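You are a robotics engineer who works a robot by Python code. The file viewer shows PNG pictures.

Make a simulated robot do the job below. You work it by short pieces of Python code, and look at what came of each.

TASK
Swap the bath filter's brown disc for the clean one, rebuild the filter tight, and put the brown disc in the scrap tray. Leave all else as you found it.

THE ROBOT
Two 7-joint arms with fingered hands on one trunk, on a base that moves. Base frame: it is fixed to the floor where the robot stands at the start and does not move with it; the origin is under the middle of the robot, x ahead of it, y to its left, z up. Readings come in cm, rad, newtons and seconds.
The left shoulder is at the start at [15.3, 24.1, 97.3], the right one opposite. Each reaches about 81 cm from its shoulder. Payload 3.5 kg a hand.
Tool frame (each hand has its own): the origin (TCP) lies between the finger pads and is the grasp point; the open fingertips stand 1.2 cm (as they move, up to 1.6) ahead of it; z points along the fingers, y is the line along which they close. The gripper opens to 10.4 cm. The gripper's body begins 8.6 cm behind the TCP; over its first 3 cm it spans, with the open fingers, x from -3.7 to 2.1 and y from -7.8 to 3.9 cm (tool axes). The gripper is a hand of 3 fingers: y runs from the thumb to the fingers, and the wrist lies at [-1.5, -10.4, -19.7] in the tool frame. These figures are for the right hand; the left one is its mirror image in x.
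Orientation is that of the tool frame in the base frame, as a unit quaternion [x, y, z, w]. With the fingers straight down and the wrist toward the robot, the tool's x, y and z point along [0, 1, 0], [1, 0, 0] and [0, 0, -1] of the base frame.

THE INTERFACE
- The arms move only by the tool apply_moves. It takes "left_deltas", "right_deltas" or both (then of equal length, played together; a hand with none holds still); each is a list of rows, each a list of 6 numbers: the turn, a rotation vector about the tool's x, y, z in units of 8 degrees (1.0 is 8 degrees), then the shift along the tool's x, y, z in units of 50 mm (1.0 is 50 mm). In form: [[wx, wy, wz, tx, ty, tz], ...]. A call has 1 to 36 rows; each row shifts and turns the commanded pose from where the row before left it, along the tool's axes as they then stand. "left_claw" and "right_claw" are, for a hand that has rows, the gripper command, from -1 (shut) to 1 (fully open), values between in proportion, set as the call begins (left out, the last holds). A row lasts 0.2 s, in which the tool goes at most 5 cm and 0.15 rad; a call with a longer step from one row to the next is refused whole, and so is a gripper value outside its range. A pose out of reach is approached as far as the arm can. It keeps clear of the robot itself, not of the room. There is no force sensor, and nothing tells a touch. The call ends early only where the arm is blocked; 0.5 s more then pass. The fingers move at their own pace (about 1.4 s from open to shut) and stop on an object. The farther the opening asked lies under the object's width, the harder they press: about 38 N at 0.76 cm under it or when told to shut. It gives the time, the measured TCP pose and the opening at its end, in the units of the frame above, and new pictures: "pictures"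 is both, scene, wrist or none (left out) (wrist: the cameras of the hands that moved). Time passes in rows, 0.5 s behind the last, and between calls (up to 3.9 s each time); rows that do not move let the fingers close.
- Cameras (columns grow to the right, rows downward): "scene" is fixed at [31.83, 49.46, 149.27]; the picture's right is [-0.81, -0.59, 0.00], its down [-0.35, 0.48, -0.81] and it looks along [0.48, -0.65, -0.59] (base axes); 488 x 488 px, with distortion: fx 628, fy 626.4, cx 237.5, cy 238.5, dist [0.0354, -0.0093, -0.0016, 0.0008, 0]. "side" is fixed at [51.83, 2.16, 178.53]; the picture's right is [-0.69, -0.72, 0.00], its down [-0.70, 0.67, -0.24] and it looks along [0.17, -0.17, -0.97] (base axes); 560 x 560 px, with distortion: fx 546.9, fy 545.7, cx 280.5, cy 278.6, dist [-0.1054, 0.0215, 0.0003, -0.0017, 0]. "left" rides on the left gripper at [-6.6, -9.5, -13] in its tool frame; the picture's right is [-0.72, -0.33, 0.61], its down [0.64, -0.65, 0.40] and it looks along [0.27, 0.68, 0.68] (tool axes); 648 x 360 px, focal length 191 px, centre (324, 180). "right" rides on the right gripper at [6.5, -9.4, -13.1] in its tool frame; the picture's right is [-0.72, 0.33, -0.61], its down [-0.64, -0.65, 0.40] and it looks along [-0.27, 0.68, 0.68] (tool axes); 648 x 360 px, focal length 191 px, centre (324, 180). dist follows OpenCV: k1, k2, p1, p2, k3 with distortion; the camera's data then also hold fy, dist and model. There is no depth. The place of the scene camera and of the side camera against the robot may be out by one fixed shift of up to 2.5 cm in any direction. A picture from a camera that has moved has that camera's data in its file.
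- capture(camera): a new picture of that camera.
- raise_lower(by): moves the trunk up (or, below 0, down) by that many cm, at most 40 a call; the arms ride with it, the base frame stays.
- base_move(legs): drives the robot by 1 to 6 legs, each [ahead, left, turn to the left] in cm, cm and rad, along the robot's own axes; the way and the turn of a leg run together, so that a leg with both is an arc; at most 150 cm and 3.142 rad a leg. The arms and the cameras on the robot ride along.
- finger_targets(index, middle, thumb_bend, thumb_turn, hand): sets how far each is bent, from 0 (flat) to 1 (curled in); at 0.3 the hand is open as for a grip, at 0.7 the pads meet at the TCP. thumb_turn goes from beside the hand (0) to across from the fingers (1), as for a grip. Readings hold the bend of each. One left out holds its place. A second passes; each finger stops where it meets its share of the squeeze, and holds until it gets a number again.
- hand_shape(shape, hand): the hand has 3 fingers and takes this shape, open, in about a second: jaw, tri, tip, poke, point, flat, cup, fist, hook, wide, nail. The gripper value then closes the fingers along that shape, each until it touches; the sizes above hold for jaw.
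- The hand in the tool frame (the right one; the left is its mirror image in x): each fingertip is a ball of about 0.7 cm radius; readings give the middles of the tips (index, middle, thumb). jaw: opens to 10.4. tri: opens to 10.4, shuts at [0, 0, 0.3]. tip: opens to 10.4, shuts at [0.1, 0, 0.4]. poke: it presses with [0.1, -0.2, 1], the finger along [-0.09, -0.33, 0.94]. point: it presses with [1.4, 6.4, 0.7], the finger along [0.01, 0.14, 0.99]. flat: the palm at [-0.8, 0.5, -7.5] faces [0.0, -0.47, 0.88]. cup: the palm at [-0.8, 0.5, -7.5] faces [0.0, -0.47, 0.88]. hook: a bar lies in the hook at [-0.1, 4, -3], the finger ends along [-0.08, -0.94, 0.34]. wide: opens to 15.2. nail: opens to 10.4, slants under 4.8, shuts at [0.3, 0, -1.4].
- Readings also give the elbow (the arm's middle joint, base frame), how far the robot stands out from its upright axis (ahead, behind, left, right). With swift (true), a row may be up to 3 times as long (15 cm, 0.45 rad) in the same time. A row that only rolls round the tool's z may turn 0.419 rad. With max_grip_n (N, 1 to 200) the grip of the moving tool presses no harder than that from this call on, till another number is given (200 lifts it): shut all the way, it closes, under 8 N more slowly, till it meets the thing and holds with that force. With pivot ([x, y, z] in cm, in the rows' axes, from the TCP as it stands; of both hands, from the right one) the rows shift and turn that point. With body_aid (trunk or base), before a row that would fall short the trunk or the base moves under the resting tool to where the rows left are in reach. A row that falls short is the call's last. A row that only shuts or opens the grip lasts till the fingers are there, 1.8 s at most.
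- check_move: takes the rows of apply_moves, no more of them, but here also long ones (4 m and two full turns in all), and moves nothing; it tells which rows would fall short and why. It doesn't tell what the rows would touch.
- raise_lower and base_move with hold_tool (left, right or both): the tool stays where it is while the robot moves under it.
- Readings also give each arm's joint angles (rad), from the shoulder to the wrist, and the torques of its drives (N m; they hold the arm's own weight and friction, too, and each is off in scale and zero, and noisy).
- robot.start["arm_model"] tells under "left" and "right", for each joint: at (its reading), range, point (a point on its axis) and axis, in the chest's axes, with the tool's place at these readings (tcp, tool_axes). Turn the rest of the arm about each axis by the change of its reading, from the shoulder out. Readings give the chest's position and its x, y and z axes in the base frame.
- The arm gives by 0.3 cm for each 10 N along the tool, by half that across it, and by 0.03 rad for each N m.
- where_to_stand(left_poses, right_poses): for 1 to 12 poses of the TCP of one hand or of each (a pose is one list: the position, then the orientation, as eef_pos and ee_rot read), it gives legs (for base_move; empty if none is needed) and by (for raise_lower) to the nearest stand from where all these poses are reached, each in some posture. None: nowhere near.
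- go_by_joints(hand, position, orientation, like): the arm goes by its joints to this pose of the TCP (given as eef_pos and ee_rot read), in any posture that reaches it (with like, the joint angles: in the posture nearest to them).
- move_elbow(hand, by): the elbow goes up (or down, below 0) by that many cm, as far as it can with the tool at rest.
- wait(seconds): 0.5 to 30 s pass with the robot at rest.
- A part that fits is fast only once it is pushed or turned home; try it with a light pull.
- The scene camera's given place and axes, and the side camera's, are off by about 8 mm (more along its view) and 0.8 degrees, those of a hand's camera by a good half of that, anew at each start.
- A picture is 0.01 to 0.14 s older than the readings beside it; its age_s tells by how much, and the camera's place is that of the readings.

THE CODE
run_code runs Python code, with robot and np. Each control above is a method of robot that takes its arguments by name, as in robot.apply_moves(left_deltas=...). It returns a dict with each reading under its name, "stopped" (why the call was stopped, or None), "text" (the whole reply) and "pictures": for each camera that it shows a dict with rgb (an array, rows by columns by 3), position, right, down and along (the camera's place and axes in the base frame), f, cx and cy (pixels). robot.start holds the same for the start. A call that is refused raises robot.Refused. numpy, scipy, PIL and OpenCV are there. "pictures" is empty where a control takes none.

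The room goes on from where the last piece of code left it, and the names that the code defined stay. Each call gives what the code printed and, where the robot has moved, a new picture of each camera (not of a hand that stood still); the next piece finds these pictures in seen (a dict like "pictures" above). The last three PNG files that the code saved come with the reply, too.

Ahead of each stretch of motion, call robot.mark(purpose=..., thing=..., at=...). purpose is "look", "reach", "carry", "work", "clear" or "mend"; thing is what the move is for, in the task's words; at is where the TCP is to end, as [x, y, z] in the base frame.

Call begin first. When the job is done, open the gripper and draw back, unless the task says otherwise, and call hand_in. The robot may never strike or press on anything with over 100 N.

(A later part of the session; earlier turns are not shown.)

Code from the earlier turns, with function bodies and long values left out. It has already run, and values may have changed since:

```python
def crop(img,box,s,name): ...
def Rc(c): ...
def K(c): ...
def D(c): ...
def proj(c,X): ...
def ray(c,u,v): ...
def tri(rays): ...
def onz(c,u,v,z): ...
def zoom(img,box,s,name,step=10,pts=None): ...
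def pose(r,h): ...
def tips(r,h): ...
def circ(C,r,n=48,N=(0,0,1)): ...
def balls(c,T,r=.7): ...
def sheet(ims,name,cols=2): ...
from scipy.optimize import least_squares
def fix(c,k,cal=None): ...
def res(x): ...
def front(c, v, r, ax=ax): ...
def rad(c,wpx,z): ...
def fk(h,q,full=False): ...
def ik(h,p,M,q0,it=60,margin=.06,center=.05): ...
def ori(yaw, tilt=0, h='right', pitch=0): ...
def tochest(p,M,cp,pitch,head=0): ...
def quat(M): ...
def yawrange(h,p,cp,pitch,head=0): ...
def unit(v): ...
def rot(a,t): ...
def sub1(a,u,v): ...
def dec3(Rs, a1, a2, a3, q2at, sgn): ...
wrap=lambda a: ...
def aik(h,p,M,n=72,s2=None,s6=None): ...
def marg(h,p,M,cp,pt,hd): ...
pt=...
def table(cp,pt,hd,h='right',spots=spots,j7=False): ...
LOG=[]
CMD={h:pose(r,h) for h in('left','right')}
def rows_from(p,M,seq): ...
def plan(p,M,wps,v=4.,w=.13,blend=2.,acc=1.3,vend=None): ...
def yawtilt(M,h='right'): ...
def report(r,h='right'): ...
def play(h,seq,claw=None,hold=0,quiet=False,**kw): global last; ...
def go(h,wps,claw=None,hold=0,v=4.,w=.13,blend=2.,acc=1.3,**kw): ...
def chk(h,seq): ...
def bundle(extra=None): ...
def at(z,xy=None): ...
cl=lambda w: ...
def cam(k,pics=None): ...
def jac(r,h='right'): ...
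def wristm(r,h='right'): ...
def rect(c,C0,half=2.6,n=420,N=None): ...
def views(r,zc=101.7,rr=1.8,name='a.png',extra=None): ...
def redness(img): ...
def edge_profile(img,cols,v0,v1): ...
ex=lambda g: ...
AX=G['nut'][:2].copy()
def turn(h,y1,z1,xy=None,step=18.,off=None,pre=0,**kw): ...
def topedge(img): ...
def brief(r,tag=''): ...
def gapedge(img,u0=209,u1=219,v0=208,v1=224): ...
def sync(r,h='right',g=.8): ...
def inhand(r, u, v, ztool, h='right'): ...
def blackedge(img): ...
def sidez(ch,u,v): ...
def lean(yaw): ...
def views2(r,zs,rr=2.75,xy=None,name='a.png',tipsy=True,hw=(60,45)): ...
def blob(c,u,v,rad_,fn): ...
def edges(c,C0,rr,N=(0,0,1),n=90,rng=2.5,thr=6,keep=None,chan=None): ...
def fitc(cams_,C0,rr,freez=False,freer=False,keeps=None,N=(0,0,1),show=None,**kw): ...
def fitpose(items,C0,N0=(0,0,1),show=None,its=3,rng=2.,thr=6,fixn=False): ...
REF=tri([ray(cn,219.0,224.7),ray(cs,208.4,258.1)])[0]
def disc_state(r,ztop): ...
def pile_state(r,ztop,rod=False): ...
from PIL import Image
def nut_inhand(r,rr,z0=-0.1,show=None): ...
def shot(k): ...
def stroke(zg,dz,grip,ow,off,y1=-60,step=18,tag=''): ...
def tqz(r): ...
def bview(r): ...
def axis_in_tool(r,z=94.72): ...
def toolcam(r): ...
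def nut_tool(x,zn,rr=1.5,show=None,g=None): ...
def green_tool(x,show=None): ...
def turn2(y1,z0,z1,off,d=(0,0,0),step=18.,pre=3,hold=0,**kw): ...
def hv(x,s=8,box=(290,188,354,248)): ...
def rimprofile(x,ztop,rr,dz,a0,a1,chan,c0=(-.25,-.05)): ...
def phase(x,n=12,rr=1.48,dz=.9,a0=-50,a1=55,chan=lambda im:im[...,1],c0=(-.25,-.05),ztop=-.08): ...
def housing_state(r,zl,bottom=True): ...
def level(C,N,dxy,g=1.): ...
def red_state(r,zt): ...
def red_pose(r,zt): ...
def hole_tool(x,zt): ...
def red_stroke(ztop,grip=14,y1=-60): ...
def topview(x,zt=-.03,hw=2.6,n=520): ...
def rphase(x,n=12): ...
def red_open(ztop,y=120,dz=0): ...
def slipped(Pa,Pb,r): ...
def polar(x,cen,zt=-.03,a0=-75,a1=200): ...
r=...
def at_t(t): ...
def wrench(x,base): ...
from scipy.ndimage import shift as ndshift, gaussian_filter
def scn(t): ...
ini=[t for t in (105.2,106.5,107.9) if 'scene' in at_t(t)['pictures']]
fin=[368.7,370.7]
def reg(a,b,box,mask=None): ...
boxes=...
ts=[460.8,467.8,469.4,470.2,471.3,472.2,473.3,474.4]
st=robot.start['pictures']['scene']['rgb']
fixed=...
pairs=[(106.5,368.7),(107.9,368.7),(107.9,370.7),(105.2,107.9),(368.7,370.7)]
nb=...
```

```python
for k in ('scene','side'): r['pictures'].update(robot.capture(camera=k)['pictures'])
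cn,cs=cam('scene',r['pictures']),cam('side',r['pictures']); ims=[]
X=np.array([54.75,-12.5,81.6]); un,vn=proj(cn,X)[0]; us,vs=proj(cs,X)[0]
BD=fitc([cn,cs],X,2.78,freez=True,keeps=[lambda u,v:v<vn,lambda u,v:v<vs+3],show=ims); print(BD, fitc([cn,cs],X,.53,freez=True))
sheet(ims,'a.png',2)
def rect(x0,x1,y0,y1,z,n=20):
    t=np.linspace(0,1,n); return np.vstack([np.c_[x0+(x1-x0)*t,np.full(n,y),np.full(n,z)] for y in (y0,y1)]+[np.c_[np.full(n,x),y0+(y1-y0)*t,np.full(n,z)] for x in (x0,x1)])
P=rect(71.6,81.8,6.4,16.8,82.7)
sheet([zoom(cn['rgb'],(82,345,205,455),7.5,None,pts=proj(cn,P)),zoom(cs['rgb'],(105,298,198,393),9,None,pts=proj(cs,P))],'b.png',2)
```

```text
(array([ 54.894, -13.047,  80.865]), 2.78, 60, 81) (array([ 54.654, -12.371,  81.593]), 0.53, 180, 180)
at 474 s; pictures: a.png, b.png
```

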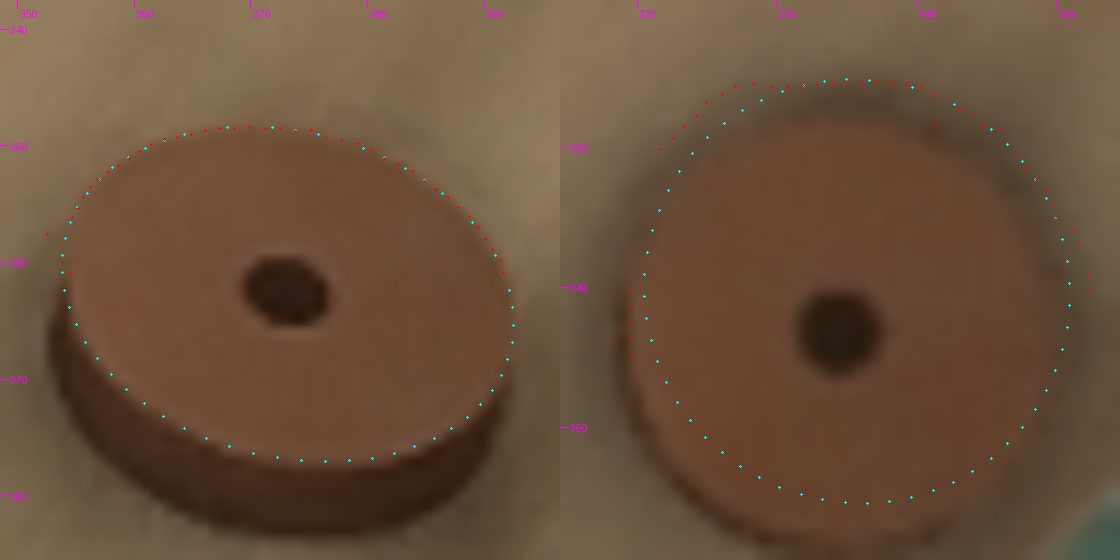

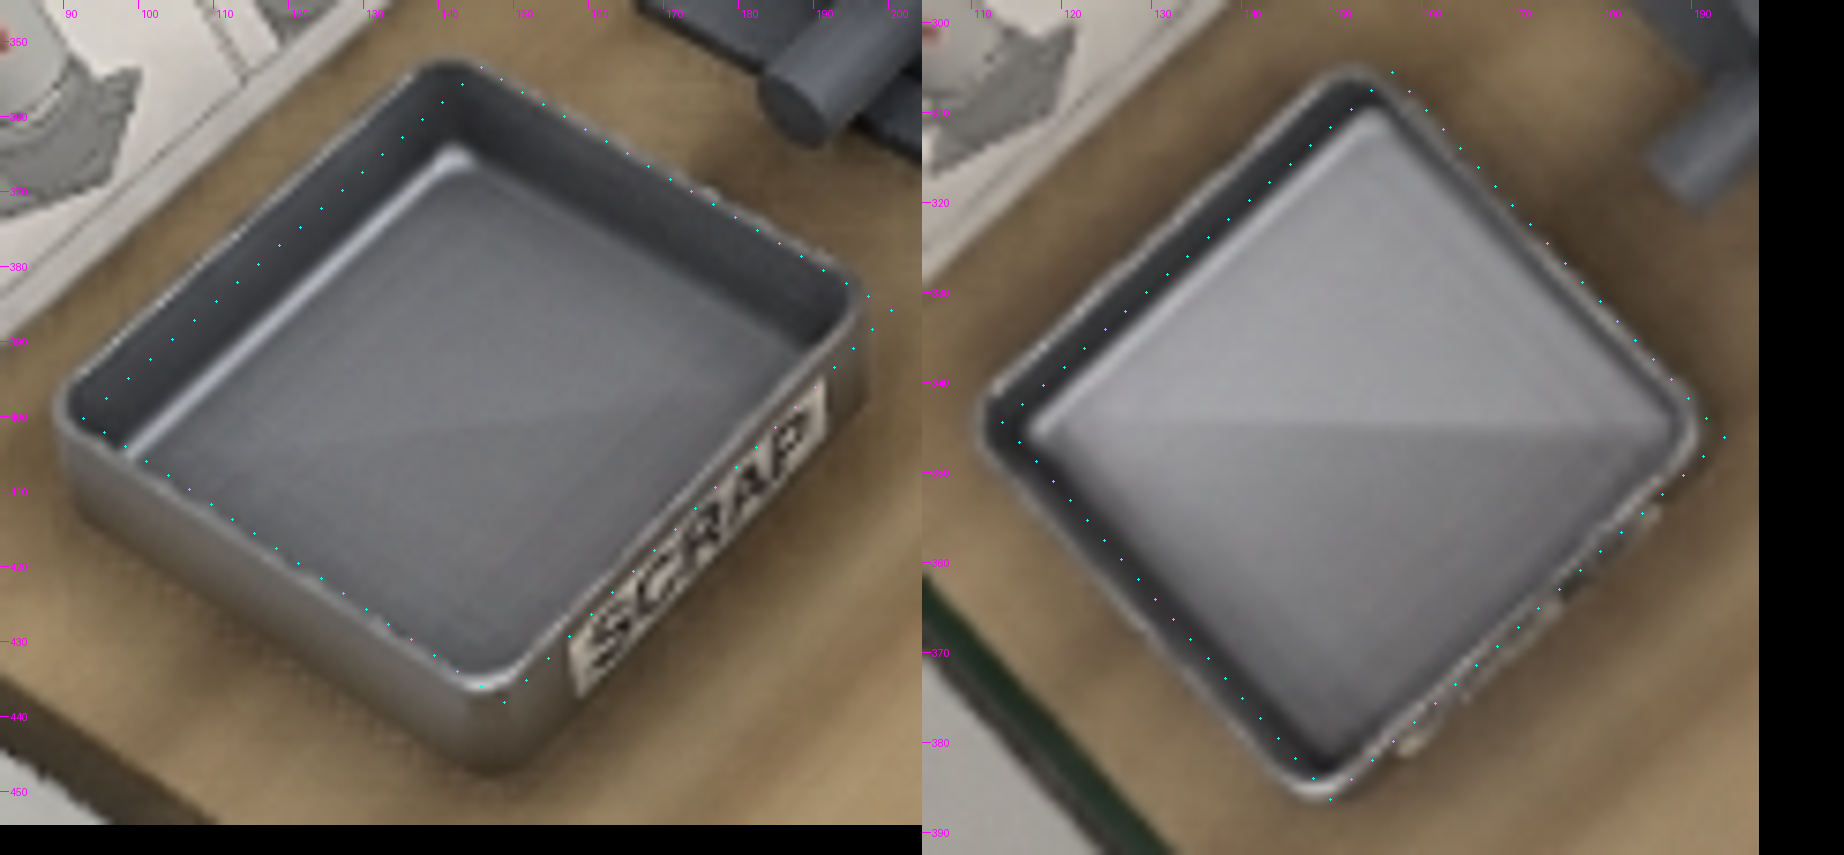

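```python
Sc={'xmax':[(92.2,394.5),(136.2,355.2)],'ymin':[(146.8,354.5),(192.8,379.8)],'xmin':[(193.5,388.5),(152.2,433.2)],'ymax':[(92.8,402.1),(141.5,434.5)]}
Sd={'xmax':[(114.3,338.6),(148.7,307.5)],'ymin':[(157.6,308.1),(188.2,340.8)],'xmin':[(188.2,349.2),(152.1,383.6)],'ymax':[(113.2,349.2),(144.3,383.1)]}
for z in (82.4,82.7,83.0,83.3):
    print(z)
    for k in Sc: print('  ',k,[np.round(onz(cn,u,v,z)[:2],2).tolist() for u,v in Sc[k]],[np.round(onz(cs,u,v,z)[:2],2).tolist() for u,v in Sd[k]])
print('floor corner',tri([ray(cn,142,367),ray(cs,154.5,312)]))
```

```text
82.4
   xmax [[82.79, 16.01], [82.91, 7.26]] [[82.6, 16.04], [82.64, 7.72]]
   ymin [[81.76, 6.25], [73.3, 5.99]] [[81.42, 6.6], [73.06, 6.49]]
   xmin [[72.24, 7.13], [71.92, 15.85]] [[71.92, 7.49], [71.75, 16.25]]
   ymax [[81.77, 16.86], [72.9, 16.79]] [[81.26, 17.42], [72.77, 17.22]]
82.7
   xmax [[82.57, 16.15], [82.7, 7.44]] [[82.51, 16.0], [82.54, 7.71]]
   ymin [[81.54, 6.44], [73.12, 6.18]] [[81.33, 6.59], [72.99, 6.48]]
   xmin [[72.07, 7.31], [71.75, 15.99]] [[71.86, 7.48], [71.69, 16.21]]
   ymax [[81.56, 17.0], [72.73, 16.94]] [[81.17, 17.37], [72.71, 17.17]]
83.0
   xmax [[82.36, 16.3], [82.48, 7.63]] [[82.42, 15.96], [82.45, 7.69]]
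   ymin [[81.33, 6.63], [72.95, 6.37]] [[81.24, 6.58], [72.93, 6.47]]
   xmin [[71.9, 7.49], [71.58, 16.14]] [[71.8, 7.46], [71.63, 16.17]]
   ymax [[81.35, 17.14], [72.55, 17.08]] [[81.08, 17.33], [72.65, 17.13]]
83.3
   xmax [[82.14, 16.45], [82.26, 7.81]] [[82.32, 15.91], [82.36, 7.68]]
   ymin [[81.12, 6.82], [72.77, 6.56]] [[81.16, 6.57], [72.87, 6.45]]
   xmin [[71.73, 7.68], [71.41, 16.29]] [[71.74, 7.45], [71.58, 16.13]]
   ymax [[81.13, 17.28], [72.38, 17.22]] [[80.99, 17.28], [72.59, 17.08]]
floor corner (array([81.68394151,  7.55540313, 80.94535172]), [0.005420962500744645, 0.005420962500762001])
at 474 s; pictures: none, as the robot has not moved
```

```python
p0,M_=CMD['right']
robot.mark(purpose='clear',thing='red nut, now tight',at=[float(p0[0]),float(p0[1]),105.0])
r=play('right',[(p0,M_)],claw=cl(7.6),hold=2,quiet=True,pictures='both'); print(r['right_width'],rphase(r)); RO=r
pm,_=pose(r,'right'); print((pm-p0).round(2)); sync(r,g=.5); p0,M_=CMD['right']
Mb=ori(80); offd=np.array([-.15,-.1,0]); pb=np.array([54.65,-12.37,81.62])-Mb@offd
robot.mark(purpose='reach',thing='brown disc',at=[float(x) for x in pb])
seq=plan(p0,M_,[(np.r_[p0[:2],105.5],None,2.8),(np.array([60,-10.5,101.]),ori(62)),(np.r_[pb[:2],88],Mb),(pb,None,1.9)],v=4.,w=.14,blend=2.2)
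chk('right',seq)
for p,M in seq: print(p.round(1),np.round(yawtilt(M),0))
topview(RO).save('a.png')
```

```text
7.38 {'amp': 0.019, 'tool': 9.2, 'cw': 18.2, 'yaw': 20.94, 'cen': array([-0.07,  0.12]), 'n': 71}
[-0.11 -0.04  0.05]
16 every row is in reach
right fingertips at the last pose, as now bent (base frame): [[54.7, -7.6, 81.3], [56.4, -7.9, 81.3], [53.7, -16.7, 81.4]]
[ 76.3  -4.6 102.5] [21.  0.  0.]
[ 76.1  -4.6 104.4] [21.  0.  0.]
[ 74.6  -5.2 105.1] [25.  0.  0.]
[ 71.6  -6.3 104.2] [33.  0.  0.]
[ 68.5  -7.4 103.4] [40.  0.  0.]
[ 65.5  -8.5 102.5] [48.  0.  0.]
[ 62.4  -9.6 101.7] [56.  0.  0.]
[ 59.7 -10.6 100.1] [63.  0.  0.]
[ 58.2 -11.1  96.7] [68.  0.  0.]
[ 56.7 -11.6  93.1] [73.  0.  0.]
[ 55.3 -12.   89.9] [77.  0.  0.]
[ 54.7 -12.2  87.8] [79.  0.  0.]
[ 54.5 -12.2  86. ] [80.  0.  0.]
[ 54.5 -12.2  84.1] [80.  0.  0.]
[ 54.5 -12.2  82.4] [80.  0.  0.]
[ 54.5 -12.2  81.6] [80.  0.  0.]
at 476 s; pictures: scene, right, side, a.png
```

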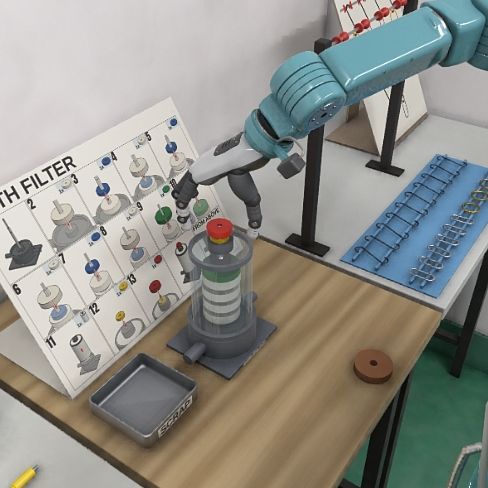

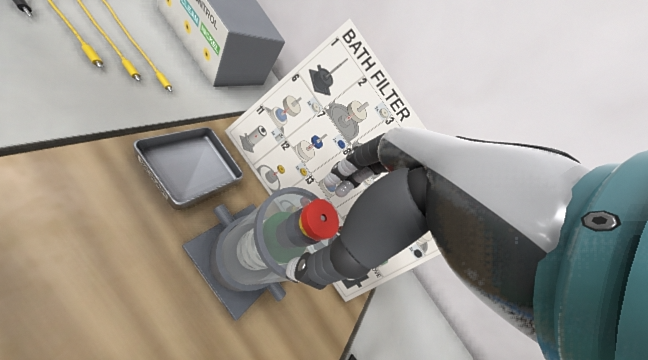

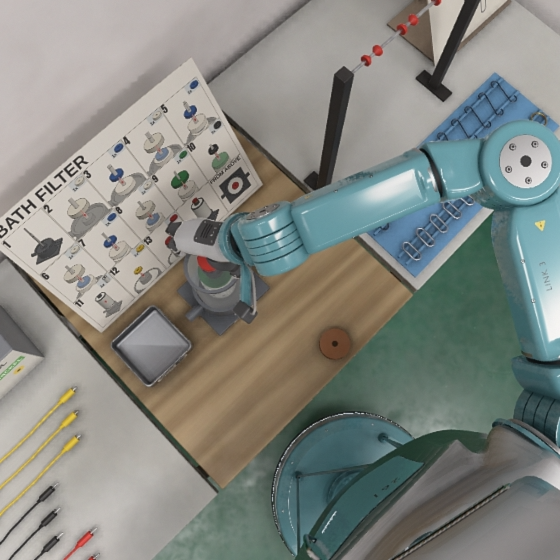

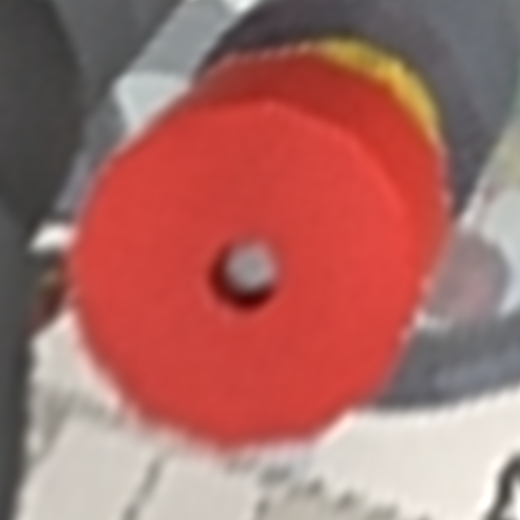

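```python
r=play('right',seq,pictures='both')
r['pictures'].update(robot.capture(camera='side')['pictures'])
views2(r,[81.59],rr=2.78,xy=[54.65,-12.37],hw=(70,55))
c=toolcam(r); BH=fitc([c],[-.15,-.1,0],.53,rng=3.); print(BH)
now=r['pictures']['scene']['rgb'].astype(float)
for k,bx in {'nut back':(212,214,227,222),'nut front':(210,233,229,242),'ring front':(200,262,240,275),'board a':(160,245,196,285)}.items(): print(k,reg(st.astype(float),now,bx))
print(topedge(st),topedge(now))
sheet([zoom(st,(180,205,260,345),6,None),zoom(now.astype(np.uint8),(180,205,260,345),6,None)],'b.png',2)
```

```text
t 480.8 stop None pos [ 54.5  -12.13  81.89] ytp (np.float64(79.9), np.float64(0.03), np.float64(0.34)) err [-0.02  0.12  0.27] [ 0.34 -0.03 -0.1 ] w 7.38
  tips [[0.57, 4.59, 0.45], [-1.11, 4.48, 0.44], [-0.04, -4.56, 0.28]] bend [0.41, 0.41, 0.42, 0.99]
  q [1.613, 1.105, -2.058, 2.258, 1.297, -0.522, -0.253] tq [7.96, 0.89, 4.62, 2.73, 0.21, 0.41, 0.06] el [43.98, -45.83, 113.76] chest [26.47, 3.97, 117.06]
(array([-0.062, -0.518,  0.   ]), 0.53, 90, 90)
nut back (array([ 0.002, -0.014]), 4.7)
nut front (array([-0.044, -0.195]), 5.7)
ring front (array([-0.064,  0.644]), 3.7)
board a (array([-0.008,  0.021]), 3.5)
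218.33 218.3
at 481 s; pictures: scene, right, side, a.png, b.png
```

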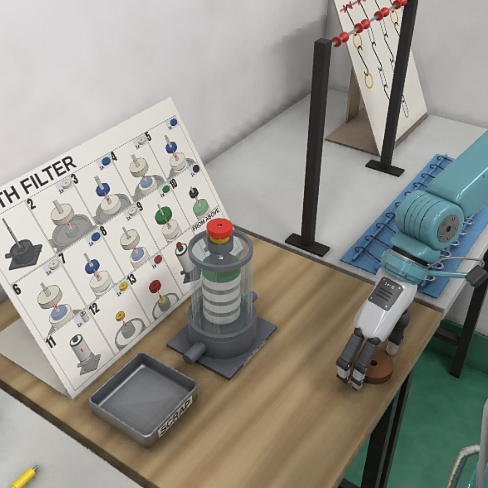

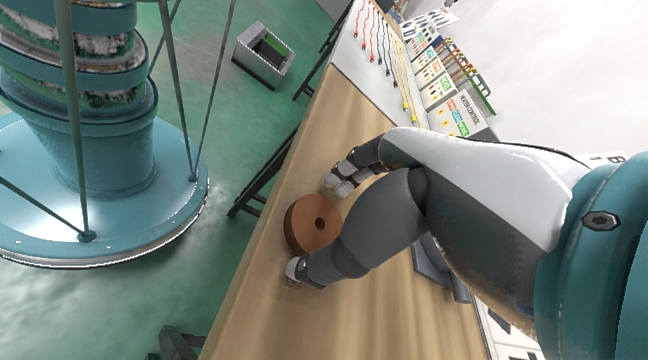

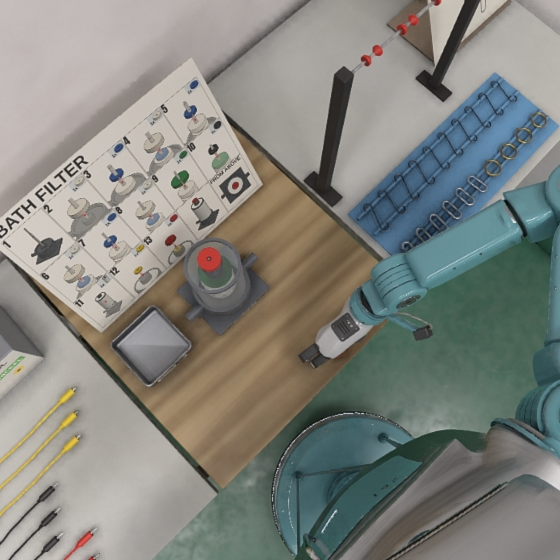

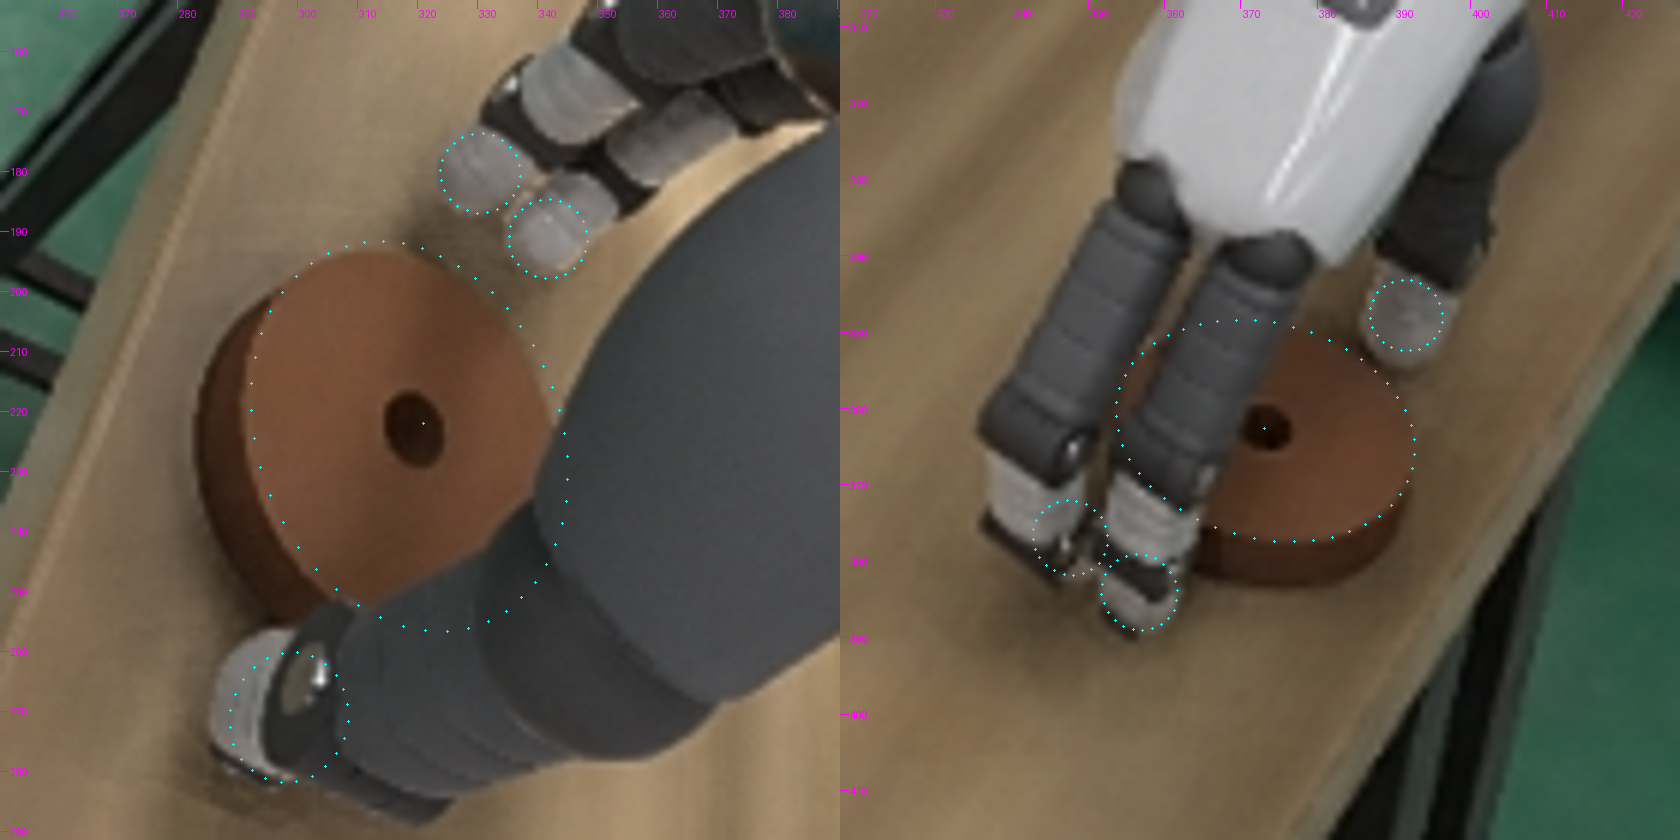

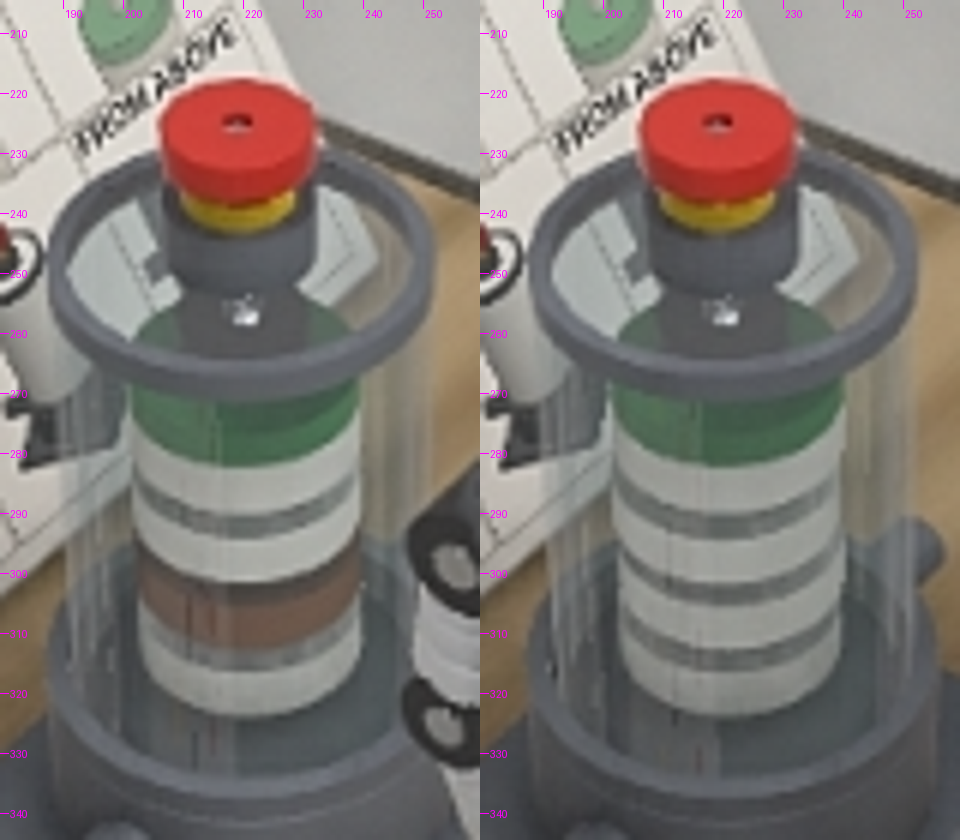

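```python
def rededge(img,cols):
    a=img.astype(float); red=a[...,0]-a[...,1]; out=[]
    for u in cols:
        col=red[208:230,u]; ext=int(round(8*(1-np.sqrt(max(1-((u-219)/13.2)**2,0)))))
        k=np.argmax(col>.5*col.max()); fg=np.median(col[k+2:k+5]); bg=np.median(col[max(k-6,0):k-2])
        out.append(208+k+2.5-((col[k-3:k+3]-bg)/(fg-bg)).sum())
    return np.array(out)
cols=range(222,228)
print('start',rededge(st,cols).round(2),rededge(st,cols).mean().round(3),rededge(st,range(213,226)).mean().round(3))
print('now  ',rededge(now,cols).round(2),rededge(now,cols).mean().round(3),rededge(now,range(213,226)).mean().round(3))
for i in (1,2,6,7,9,11,13,15,17,20):
    x=LOG[i][2]
    if 'scene' in x['pictures']: e=rededge(x['pictures']['scene']['rgb'],cols); print('loosen',i,x['right_width'],e.round(2),e.mean().round(3))
for t in (397.2,403.2,410.9,418.1,426.4,433.6,441.8,449.9,460.8):
    e=rededge(scn(t),cols); print('tighten',t,e.round(2),e.mean().round(3))
for t,th in ((395.1,0),(447.9,1260),(456.4,1410),(458.2,1455),(459.5,1500),(467.8,1590),(469.4,1596),(470.2,1606),(471.3,1615),(472.2,1622),(473.3,1630),(474.4,1639),(RO['clock'],1639)):
    e=rededge(scn(t),range(213,226)); print('front view',t,th,e.mean().round(3),e[3:].mean().round(3))
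```

```text
start [217.95 218.14 218.29 218.49 218.78 219.24] 218.482 218.089
now   [217.94 218.06 218.21 218.5  218.8  219.22] 218.454 218.087
loosen 1 5.31 [217.75 218.08 218.37 218.57 218.86 219.29] 218.485
loosen 2 2.44 [217.98 217.84 218.24 218.6  218.99 219.56] 218.536
loosen 6 5.22 [217.36 217.77 218.07 218.31 218.57 218.92] 218.166
loosen 7 3.05 [217.49 217.76 218.02 218.27 218.62 218.98] 218.19
loosen 9 4.95 [217.25 217.47 217.64 217.84 218.11 218.37] 217.778
loosen 11 4.81 [216.8  217.14 217.44 217.67 217.8  218.01] 217.476
loosen 13 4.99 [216.44 216.76 217.08 217.32 217.57 217.79] 217.159
loosen 15 4.99 [216.2  216.53 216.73 216.97 217.3  217.67] 216.899
loosen 17 4.97 [215.94 216.23 216.43 216.58 216.85 217.27] 216.549
loosen 20 5.01 [215.49 215.67 215.94 216.37 216.76 217.35] 216.263
tighten 397.2 [215.72 215.89 216.19 216.5  216.76 217.29] 216.39
tighten 403.2 [215.73 215.89 216.16 216.54 217.06 217.45] 216.472
tighten 410.9 [216.46 216.64 217.05 217.29 217.6  217.89] 217.155
tighten 418.1 [216.24 216.6  217.   217.56 217.86 218.2 ] 217.243
tighten 426.4 [216.68 216.9  217.25 217.68 218.09 218.43] 217.503
tighten 433.6 [217.18 217.41 217.77 218.17 218.45 218.71] 217.949
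tighten 441.8 [217.55 217.74 218.16 218.45 218.74 219.1 ] 218.288
tighten 449.9 [217.6  217.87 218.18 218.56 218.85 219.17] 218.371
tighten 460.8 [217.95 218.21 218.48 218.83 219.16 219.41] 218.673
front view 395.1 0 215.642 215.56
front view 447.9 1260 217.716 217.611
front view 456.4 1410 217.931 217.853
front view 458.2 1455 218.001 217.882
front view 459.5 1500 218.05 217.901
front view 467.8 1590 218.164 218.101
front view 469.4 1596 218.205 218.113
front view 470.2 1606 218.275 218.13
front view 471.3 1615 218.241 218.106
front view 472.2 1622 218.182 218.071
front view 473.3 1630 218.23 218.1
front view 474.4 1639 218.217 218.085
front view 476.4 1639 218.059 217.945
at 481 s; pictures: none, as the robot has not moved
```

```python
def edgecol(sig,u,v0,v1,rising=True):
    col=sig[v0:v1,u].astype(float)
    if not rising: col=-col
    k=np.argmax(np.diff(col)[2:-3])+2; lo=col[k-2:k].mean(); hi=col[k+2:k+4].mean()
    return v0+k+1.5-((col[k:k+2]-lo)/(hi-lo)).sum(), hi-lo
def blackfront(img):
    a=img.astype(float); g=a[...,1]; out=[]
    for u in range(212,229):
        vc=268.9-4.2*((u-220.2)/9.)**2
        out.append(edgecol(g,u,int(vc)-4,int(vc)+6))
    return np.array(out)
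def blackback(img):
    g=img.astype(float)[...,1]; return np.array([edgecol(g,u,int(v)-4,int(v)+6,False) for u,v in ((226,250.8),(227,251.3),(228,252),(229,252.8))])
A_=np.mean([scn(t) for t in (106.5,107.9)],0); B_=np.mean([scn(t) for t in (368.7,370.7)],0)
fa,fb=blackfront(A_),blackfront(B_); print(fa[:,0].round(2),'\n',fb[:,0].round(2),'\n',(fb-fa)[:,0].round(2),(fb-fa)[:,0].mean(),fa[:,1].round(0))
fa,fb=blackback(A_),blackback(B_); print(fa[:,0].round(2),fb[:,0].round(2),(fb-fa)[:,0].mean(),fa[:,1].round(0))
gain=np.median(B_[240:250,196:204]/A_[240:250,196:204]); D=(B_/gain-A_).mean(2)
Image.fromarray(np.clip(128+D[244:288,196:244]*8,0,255).astype(np.uint8)).resize((48*14,44*14),Image.NEAREST).save('a.png')
sim=ndshift(A_,(-.07,0,0),order=3); D2=(sim-A_).mean(2); sim=ndshift(A_,(-.14,0,0),order=3); D3=(sim-A_).mean(2)
sheet([Image.fromarray(np.clip(128+X_[244:288,196:244]*8,0,255).astype(np.uint8)).resize((48*13,44*13),Image.NEAREST).convert('RGB') for X_ in (D,D2,D3)],'a.png',3)
for i in (34,36,38,40,42,44,46,48):
    f=blackfront(LOG[i][2]['pictures']['scene']['rgb']); print(i,f[12:,0].round(2),f[12:,0].mean().round(2),blackback(LOG[i][2]['pictures']['scene']['rgb'])[:,0].mean().round(2))
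```

```text
[266.41 266.97 267.79 267.94 268.62 268.82 268.97 269.11 270.01 269.82
 269.   269.05 269.97 268.94 268.53 267.68 265.85] 
 [266.48 267.08 267.72 268.4  267.98 268.7  268.87 269.91 270.   269.94
 269.92 269.78 269.78 268.87 268.45 266.9  266.41] 
 [ 0.07  0.11 -0.07  0.45 -0.64 -0.13 -0.11  0.79 -0.01  0.12  0.92  0.72
 -0.2  -0.07 -0.07 -0.78  0.56] 0.09868614186113438 [37. 35. 38. 32. 32. 33. 30. 24. 36. 33. 21. 21. 32. 24. 27. 26. 20.]
[264.69 252.74 251.66 252.35] [273.9  252.82 251.63 252.56] 2.3701454922156486 [  7.  56. 120. 116.]
34 [268.32 267.98 267.55 266.83 266.44] 267.42 253.28
36 [267.69 267.56 267.28 266.38 265.69] 266.92 251.36
38 [267.5  267.03 266.71 266.35 264.95] 266.51 251.54
40 [266.85 266.6  266.55 265.8  264.84] 266.13 251.0
42 [266.57 266.52 265.99 265.55 264.35] 265.8 250.32
44 [266.37 265.91 265.68 264.82 263.96] 265.35 249.53
46 [266.01 265.6  265.21 264.6  263.64] 265.01 249.1
48 [265.97 266.01 268.82 264.24 263.34] 265.68 250.7
at 481 s; pictures: a.png
```

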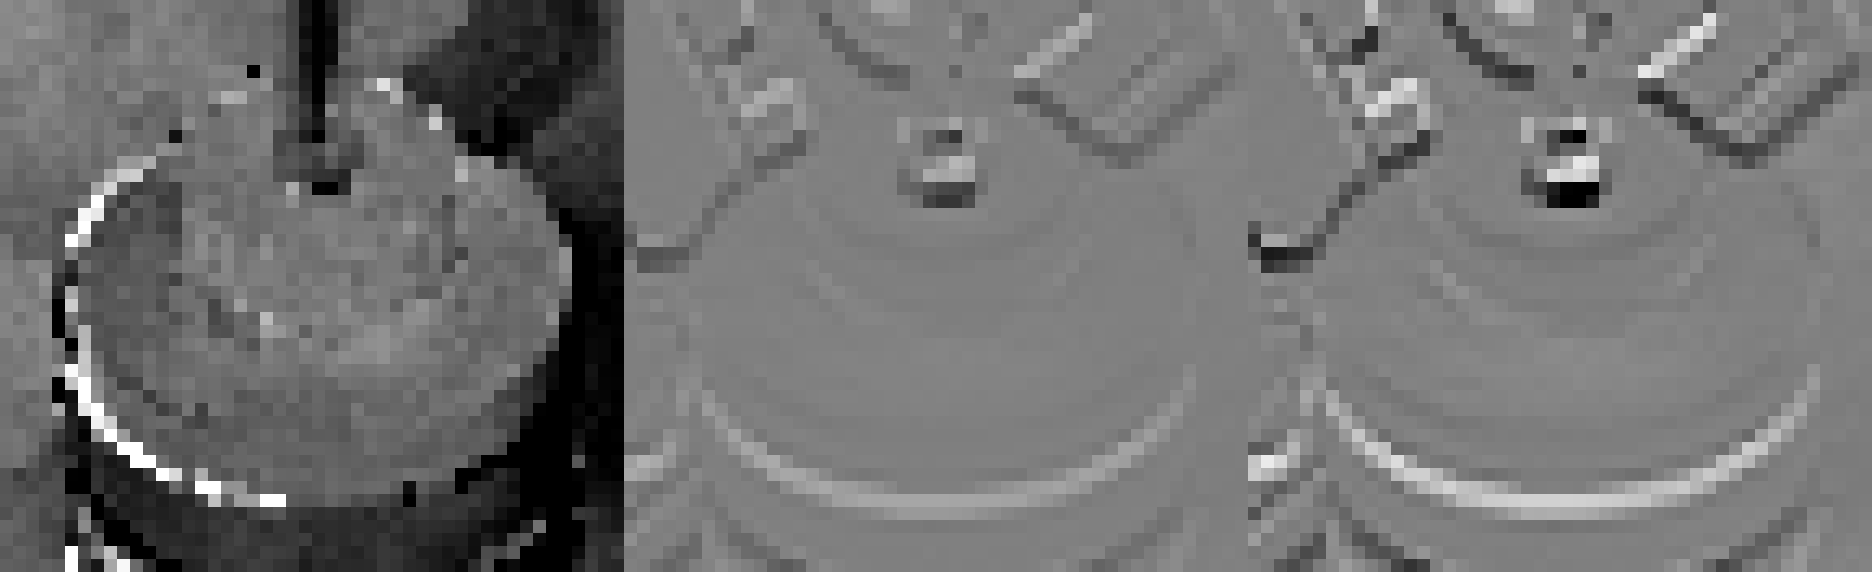

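```python
p0,M_=CMD['right']
r=play('right',[(p0+M_@[0,-.15,.08],M_),(p0+M_@[0,-.28,.15],M_)],claw=-1,hold=3,max_grip_n=10,pictures='both')
views2(r,[81.59],rr=2.78,xy=[54.65,-12.37],hw=(70,55))
c=toolcam(r); BH=fitc([c],[-.15,-.1,0],.53,rng=3.); print(BH)
p0,M_=CMD['right']; Mt=ori(-45); pt=np.array([77.05,11.85,82.15])+Mt@[.2,-.35,0]
seq=plan(p0,M_,[(np.r_[p0[:2],87],None,2.5),(np.array([62,4,93.]),ori(20)),(np.r_[pt[:2],89.5],Mt),(pt,None,1.6)],v=4.,w=.14,blend=2.2)
chk('right',seq)
for p,M in seq:
    wr=p+M@[-1.5,-10.4,-19.7]; fg=p+M@[0,7.4,-5]
    print(p.round(1),round(yawtilt(M)[0]),'tcp-axis',np.hypot(*(p[:2]-AX)).round(1),'fingers-axis',np.hypot(*(fg[:2]-AX)).round(1),'wrist',wr.round(0),np.hypot(*(wr[:2]-AX)).round(1))
```

```text
t 482.2 stop None pos [ 54.56 -12.35  81.5 ] ytp (np.float64(79.9), np.float64(0.03), np.float64(0.34)) err [0.09 0.17 0.03] [ 0.34 -0.03 -0.1 ] w 5.0
  tips [[0.6, 3.18, 0.39], [-1.13, 3.08, 0.38], [-0.06, -3.43, 0.34]] bend [0.52, 0.51, 0.5, 1.0]
  q [1.611, 1.11, -2.061, 2.253, 1.306, -0.517, -0.271] tq [7.86, 0.34, 4.35, 2.64, 0.11, 0.46, 0.1] el [44.25, -45.9, 113.62] chest [26.47, 3.97, 117.06]
Traceback (most recent call last):
  File "code147", line 3, in <module>
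    views2(r,[81.59],rr=2.78,xy=[54.65,-12.37],hw=(70,55))
    ~~~~~~^^^^^^^^^^^^^^^^^^^^^^^^^^^^^^^^^^^^^^^^^^^^^^^^
  File "code50", line 7, in views2
    c=cam(k,pics); u,v=proj(c,at(np.mean(zs),xy))[0]; pts=[proj(c,circ(at(z,xy),rr,48)) for z in zs]+[proj(c,[at(z,xy) for z in zs])]
                       ~~~~^^^^^^^^^^^^^^^^^^^^^^
  File "code2", line 8, in proj
    uv,_=cv2.projectPoints(Y,np.zeros(3),np.zeros(3),K(c),D(c)); return uv[:,0]
                                                          ~^^^
TypeError: 'numpy.ndarray' object is not callable
at 482 s; pictures: scene, right, side
```

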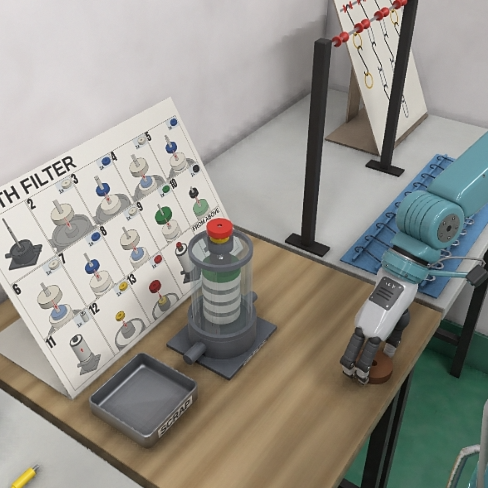

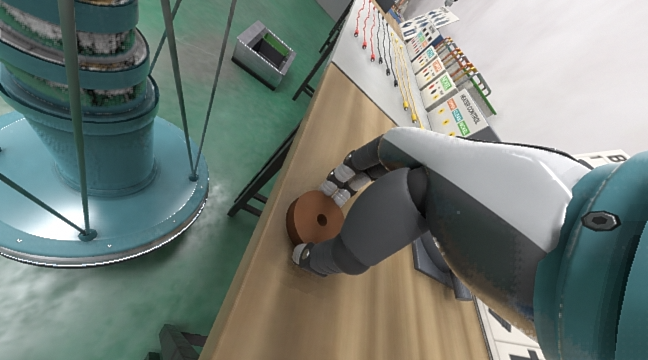

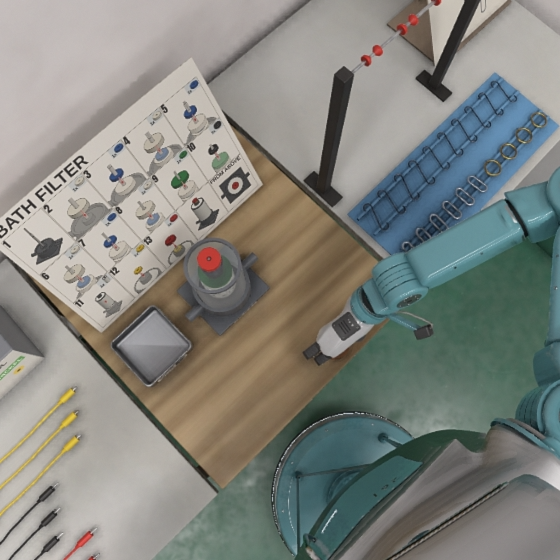

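```python
print(cam('scene',r['pictures']).keys(),cam('right',r['pictures']).keys())
def D(c):
    d=c.get('dist'); return np.zeros(5) if d is None else np.array(d,float)
cn=cam('scene',r['pictures']); print(proj(cn,REF),proj(cam('side',seen),REF))
views2(r,[81.59],rr=2.78,xy=[54.65,-12.37],hw=(70,55))
c=toolcam(r); BH=fitc([c],[-.15,-.1,0],.53,rng=3.); print(BH)
sync(r,g=.5)
p0,M_=CMD['right']; Mt=ori(-45); pt=np.array([77.05,11.85,82.15])+Mt@[.2,-.35,0]
seq=plan(p0,M_,[(np.r_[p0[:2],87],None,2.5),(np.array([62,4,93.]),ori(20)),(np.r_[pt[:2],89.5],Mt),(pt,None,1.6)],v=4.,w=.14,blend=2.2)
chk('right',seq)
for p,M in seq:
    wr=p+M@[-1.5,-10.4,-19.7]; fg=p+M@[0,7.4,-5]
    print(p.round(1),round(yawtilt(M)[0]),'tcp-axis',np.hypot(*(p[:2]-AX)).round(1),'fingers-axis',np.hypot(*(fg[:2]-AX)).round(1),'wrist',wr.round(0),np.hypot(*(wr[:2]-AX)).round(1))
```

```text
dict_keys(['position', 'right', 'down', 'along', 'f', 'cx', 'cy', 'fy', 'dist', 'model', 'age_s', 'rgb']) dict_keys(['position', 'right', 'down', 'along', 'f', 'cx', 'cy', 'age_s', 'rgb'])
[[219.01620718 224.70382009]] [[208.38573254 258.09511519]]
(array([-0.105, -0.103,  0.   ]), 0.53, 90, 90)
25 right hand would fall short: row 22, 23, 24 (row 22: joint 2 at its end (1 is at the shoulder); short by 0.8 cm and 0.0 rad; the last pose is in reach with the trunk moved by -10.0 cm; with body_aid the robot looks for a place from which the rows are in reach)
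right fingertips at the last pose, as now bent (base frame): [[79.6, 10.5, 81.9], [78.4, 9.3, 81.9], [74.5, 14.7, 82.0]]
[ 54.5 -12.4  82.4] 80 tcp-axis 23.1 fingers-axis 20.5 wrist [ 54. -23. 102.] 28.7
[ 54.5 -12.4  84.5] 80 tcp-axis 23.1 fingers-axis 20.5 wrist [ 54. -23. 104.] 28.7
[ 54.6 -12.1  86.5] 79 tcp-axis 22.9 fingers-axis 20.2 wrist [ 54. -23. 106.] 28.6
[ 55.3 -10.8  87.6] 74 tcp-axis 21.9 fingers-axis 19.0 wrist [ 54. -21. 107.] 27.9
[56.2 -8.7 88.4] 66 tcp-axis 20.5 fingers-axis 17.3 wrist [ 53. -19. 108.] 26.9
[57.2 -6.5 89.2] 58 tcp-axis 19.2 fingers-axis 15.8 wrist [ 53. -16. 109.] 26.0
[58.2 -4.4 89.9] 51 tcp-axis 18.1 fingers-axis 14.7 wrist [ 53. -13. 110.] 25.1
[59.2 -2.2 90.7] 43 tcp-axis 17.3 fingers-axis 13.9 wrist [ 53. -10. 110.] 24.4
[60.1 -0.1 91.5] 35 tcp-axis 16.8 fingers-axis 13.4 wrist [ 52.  -7. 111.] 24.0
[61.1  2.1 92.3] 27 tcp-axis 16.6 fingers-axis 13.2 wrist [ 53.  -4. 112.] 23.8
[62.2  4.  92.8] 19 tcp-axis 16.5 fingers-axis 13.1 wrist [ 53.  -1. 113.] 23.7
[64.   5.1 92.5] 11 tcp-axis 15.7 fingers-axis 12.3 wrist [ 54.   2. 112.] 23.1
[65.8  6.1 92.1] 4 tcp-axis 15.0 fingers-axis 11.6 wrist [ 55.   4. 112.] 22.5
[67.6  7.1 91.7] -4 tcp-axis 14.6 fingers-axis 11.3 wrist [ 57.   6. 111.] 22.1
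[69.4  8.1 91.3] -12 tcp-axis 14.5 fingers-axis 11.2 wrist [ 59.   9. 111.] 22.0
[71.2  9.1 90.9] -20 tcp-axis 14.6 fingers-axis 11.3 wrist [ 61.  11. 111.] 22.1
[73.  10.  90.4] -28 tcp-axis 15.1 fingers-axis 11.7 wrist [ 63.  14. 110.] 22.5
[74.8 11.  90. ] -36 tcp-axis 15.8 fingers-axis 12.2 wrist [ 65.  16. 110.] 23.2
[76.2 11.8 89.6] -42 tcp-axis 16.5 fingers-axis 12.8 wrist [ 67.  18. 109.] 24.0
[76.8 12.1 88.8] -44 tcp-axis 16.8 fingers-axis 13.0 wrist [ 68.  18. 109.] 24.3
[76.9 12.2 87.6] -45 tcp-axis 16.9 fingers-axis 13.1 wrist [ 69.  19. 107.] 24.4
[76.9 12.2 86. ] -45 tcp-axis 16.9 fingers-axis 13.1 wrist [ 69.  19. 106.] 24.5
[76.9 12.2 84.5] -45 tcp-axis 16.9 fingers-axis 13.1 wrist [ 69.  19. 104.] 24.5
[76.9 12.2 82.9] -45 tcp-axis 16.9 fingers-axis 13.1 wrist [ 69.  19. 103.] 24.5
[76.9 12.2 82.2] -45 tcp-axis 16.9 fingers-axis 13.1 wrist [ 69.  19. 102.] 24.5
at 482 s; pictures: scene, side, a.png
```

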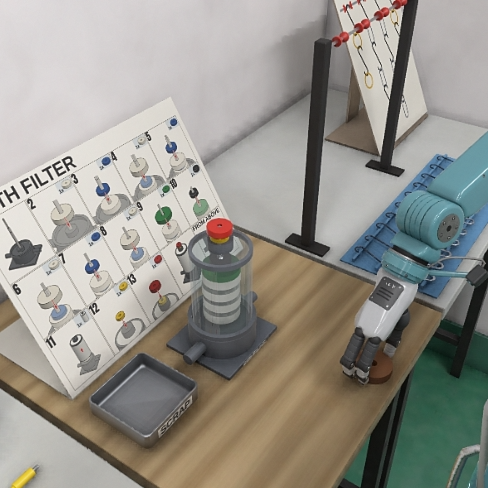

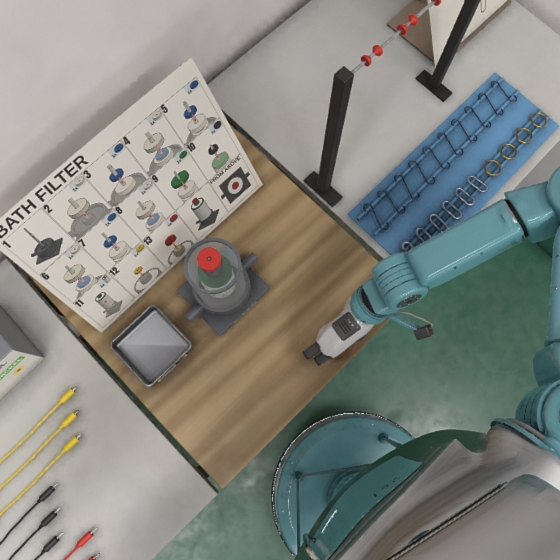

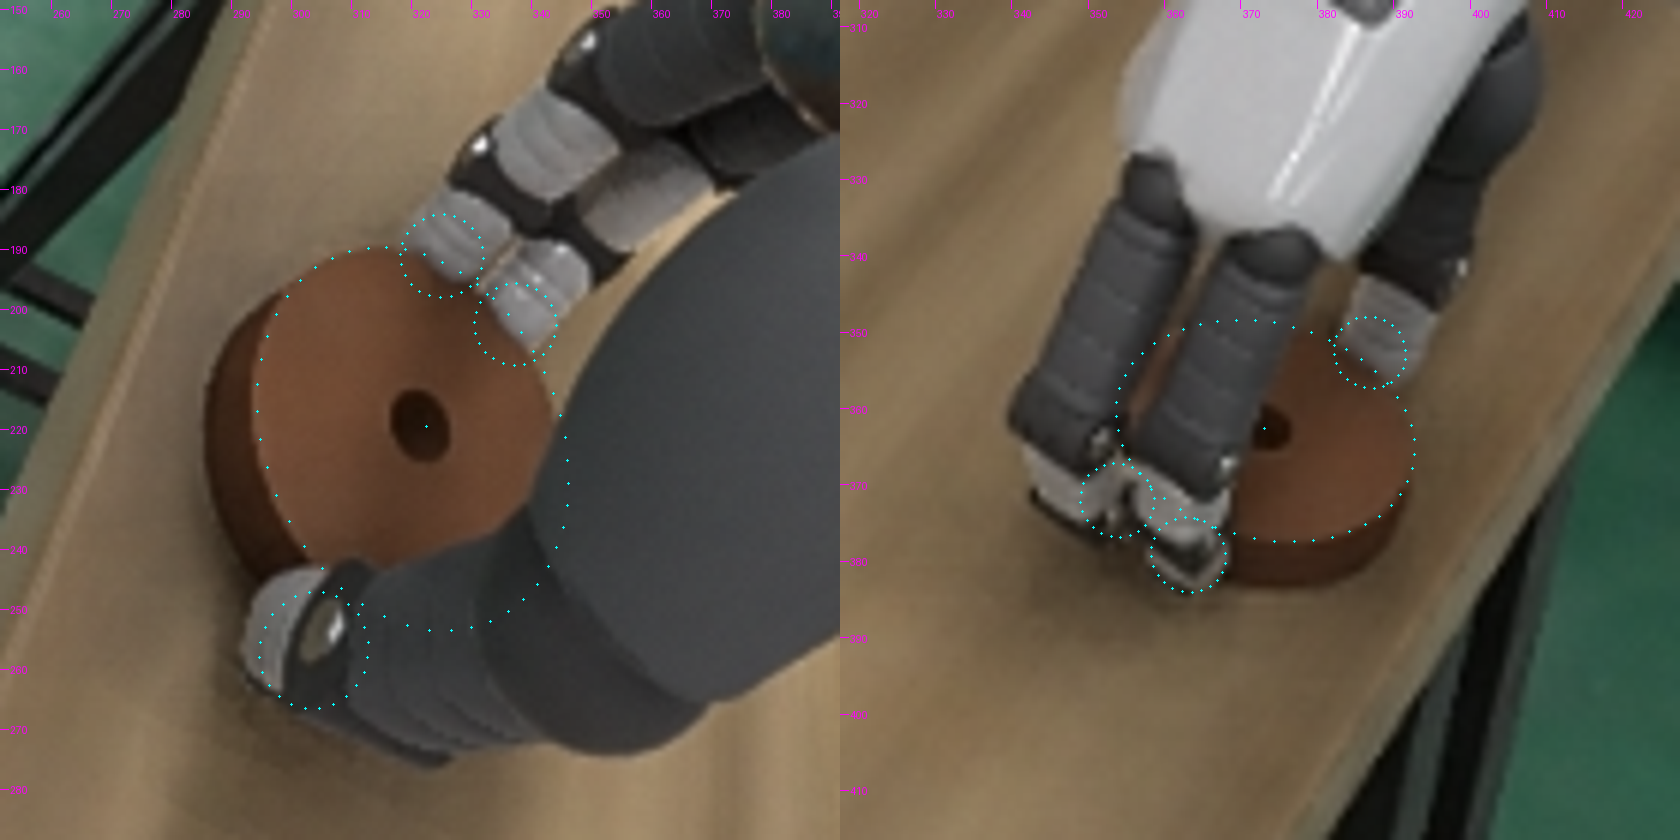

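```python
def trayplan(yaw,sh):
    Mt=ori(yaw); pt=np.array([77.05,11.85,82.15])+Mt@np.array(sh); ym=80+(yaw-80)*.55
    return plan(p0,M_,[(np.r_[p0[:2],87],None,2.5),(np.array([62,5,93.]),ori(ym)),(np.r_[pt[:2],89.5],Mt),(pt,None,1.6)],v=4.,w=.14,blend=2.2),pt,Mt
for yaw in (-38,-33,-28,0,30,36,42):
    s_,pt,Mt=trayplan(yaw,[.1,-.1,0]); print('yaw',yaw,end=' '); chk('right',s_)
print(robot.start['arm_model']['right'])
```

```text
yaw -38 24 every row is in reach
right fingertips at the last pose, as now bent (base frame): [[79.8, 10.6, 81.9], [78.8, 9.2, 81.8], [74.3, 14.2, 82.0]]
yaw -33 23 every row is in reach
right fingertips at the last pose, as now bent (base frame): [[80.0, 10.8, 81.9], [79.0, 9.4, 81.9], [74.1, 13.9, 82.0]]
yaw -28 23 every row is in reach
right fingertips at the last pose, as now bent (base frame): [[80.0, 11.1, 81.8], [79.2, 9.6, 81.8], [73.9, 13.6, 82.0]]
yaw 0 19 every row is in reach
right fingertips at the last pose, as now bent (base frame): [[80.1, 12.6, 81.9], [80.1, 10.9, 81.9], [73.5, 12.0, 82.0]]
yaw 30 18 every row is in reach
right fingertips at the last pose, as now bent (base frame): [[79.3, 14.0, 81.9], [80.2, 12.5, 81.9], [73.9, 10.1, 82.0]]
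yaw 36 18 every row is in reach
right fingertips at the last pose, as now bent (base frame): [[79.1, 14.2, 81.9], [80.1, 12.8, 81.9], [74.1, 9.8, 82.0]]
yaw 42 18 every row is in reach
right fingertips at the last pose, as now bent (base frame): [[78.8, 14.4, 81.9], [80.0, 13.1, 81.9], [74.3, 9.5, 82.0]]
{'at': [2.84471, 0.80721, -1.30778, 1.55474, -1.39033, 2.00992, -2.33106], 'range': [[-1.15192, 2.96706], [-0.40143, 2.56563], [-2.56563, 2.56563], [0.03491, 2.51327], [-2.86234, 2.86234], [-2.00713, 2.00713], [-3.00197, 3.00197]], 'point': [[2.0, -17.35, 0.0], [2.0, -24.05, 0.0], [3.83, -30.59, 5.98], [7.97, -43.92, 22.08], [8.19, -40.18, 30.66], [7.41, -27.76, 44.92], [12.11, -27.76, 42.08]], 'axis': [[0.0, -1.0, 0.0], [0.9563, 0.0, -0.2925], [0.2023, -0.7224, 0.6613], [-0.9783, -0.1797, 0.1029], [-0.0413, 0.6561, 0.7536], [-0.3753, 0.6888, -0.6203], [0.8557, 0.0002, -0.5175]], 'slides': [False, False, False, False, False, False, False], 'tcp': [24.44, -26.25, 30.5], 'tool_axes': [[-0.0004, 1.0, -0.0003], [0.9283, 0.0005, 0.3719], [0.3719, -0.0001, -0.9283]]}
at 482 s; pictures: scene, side
```

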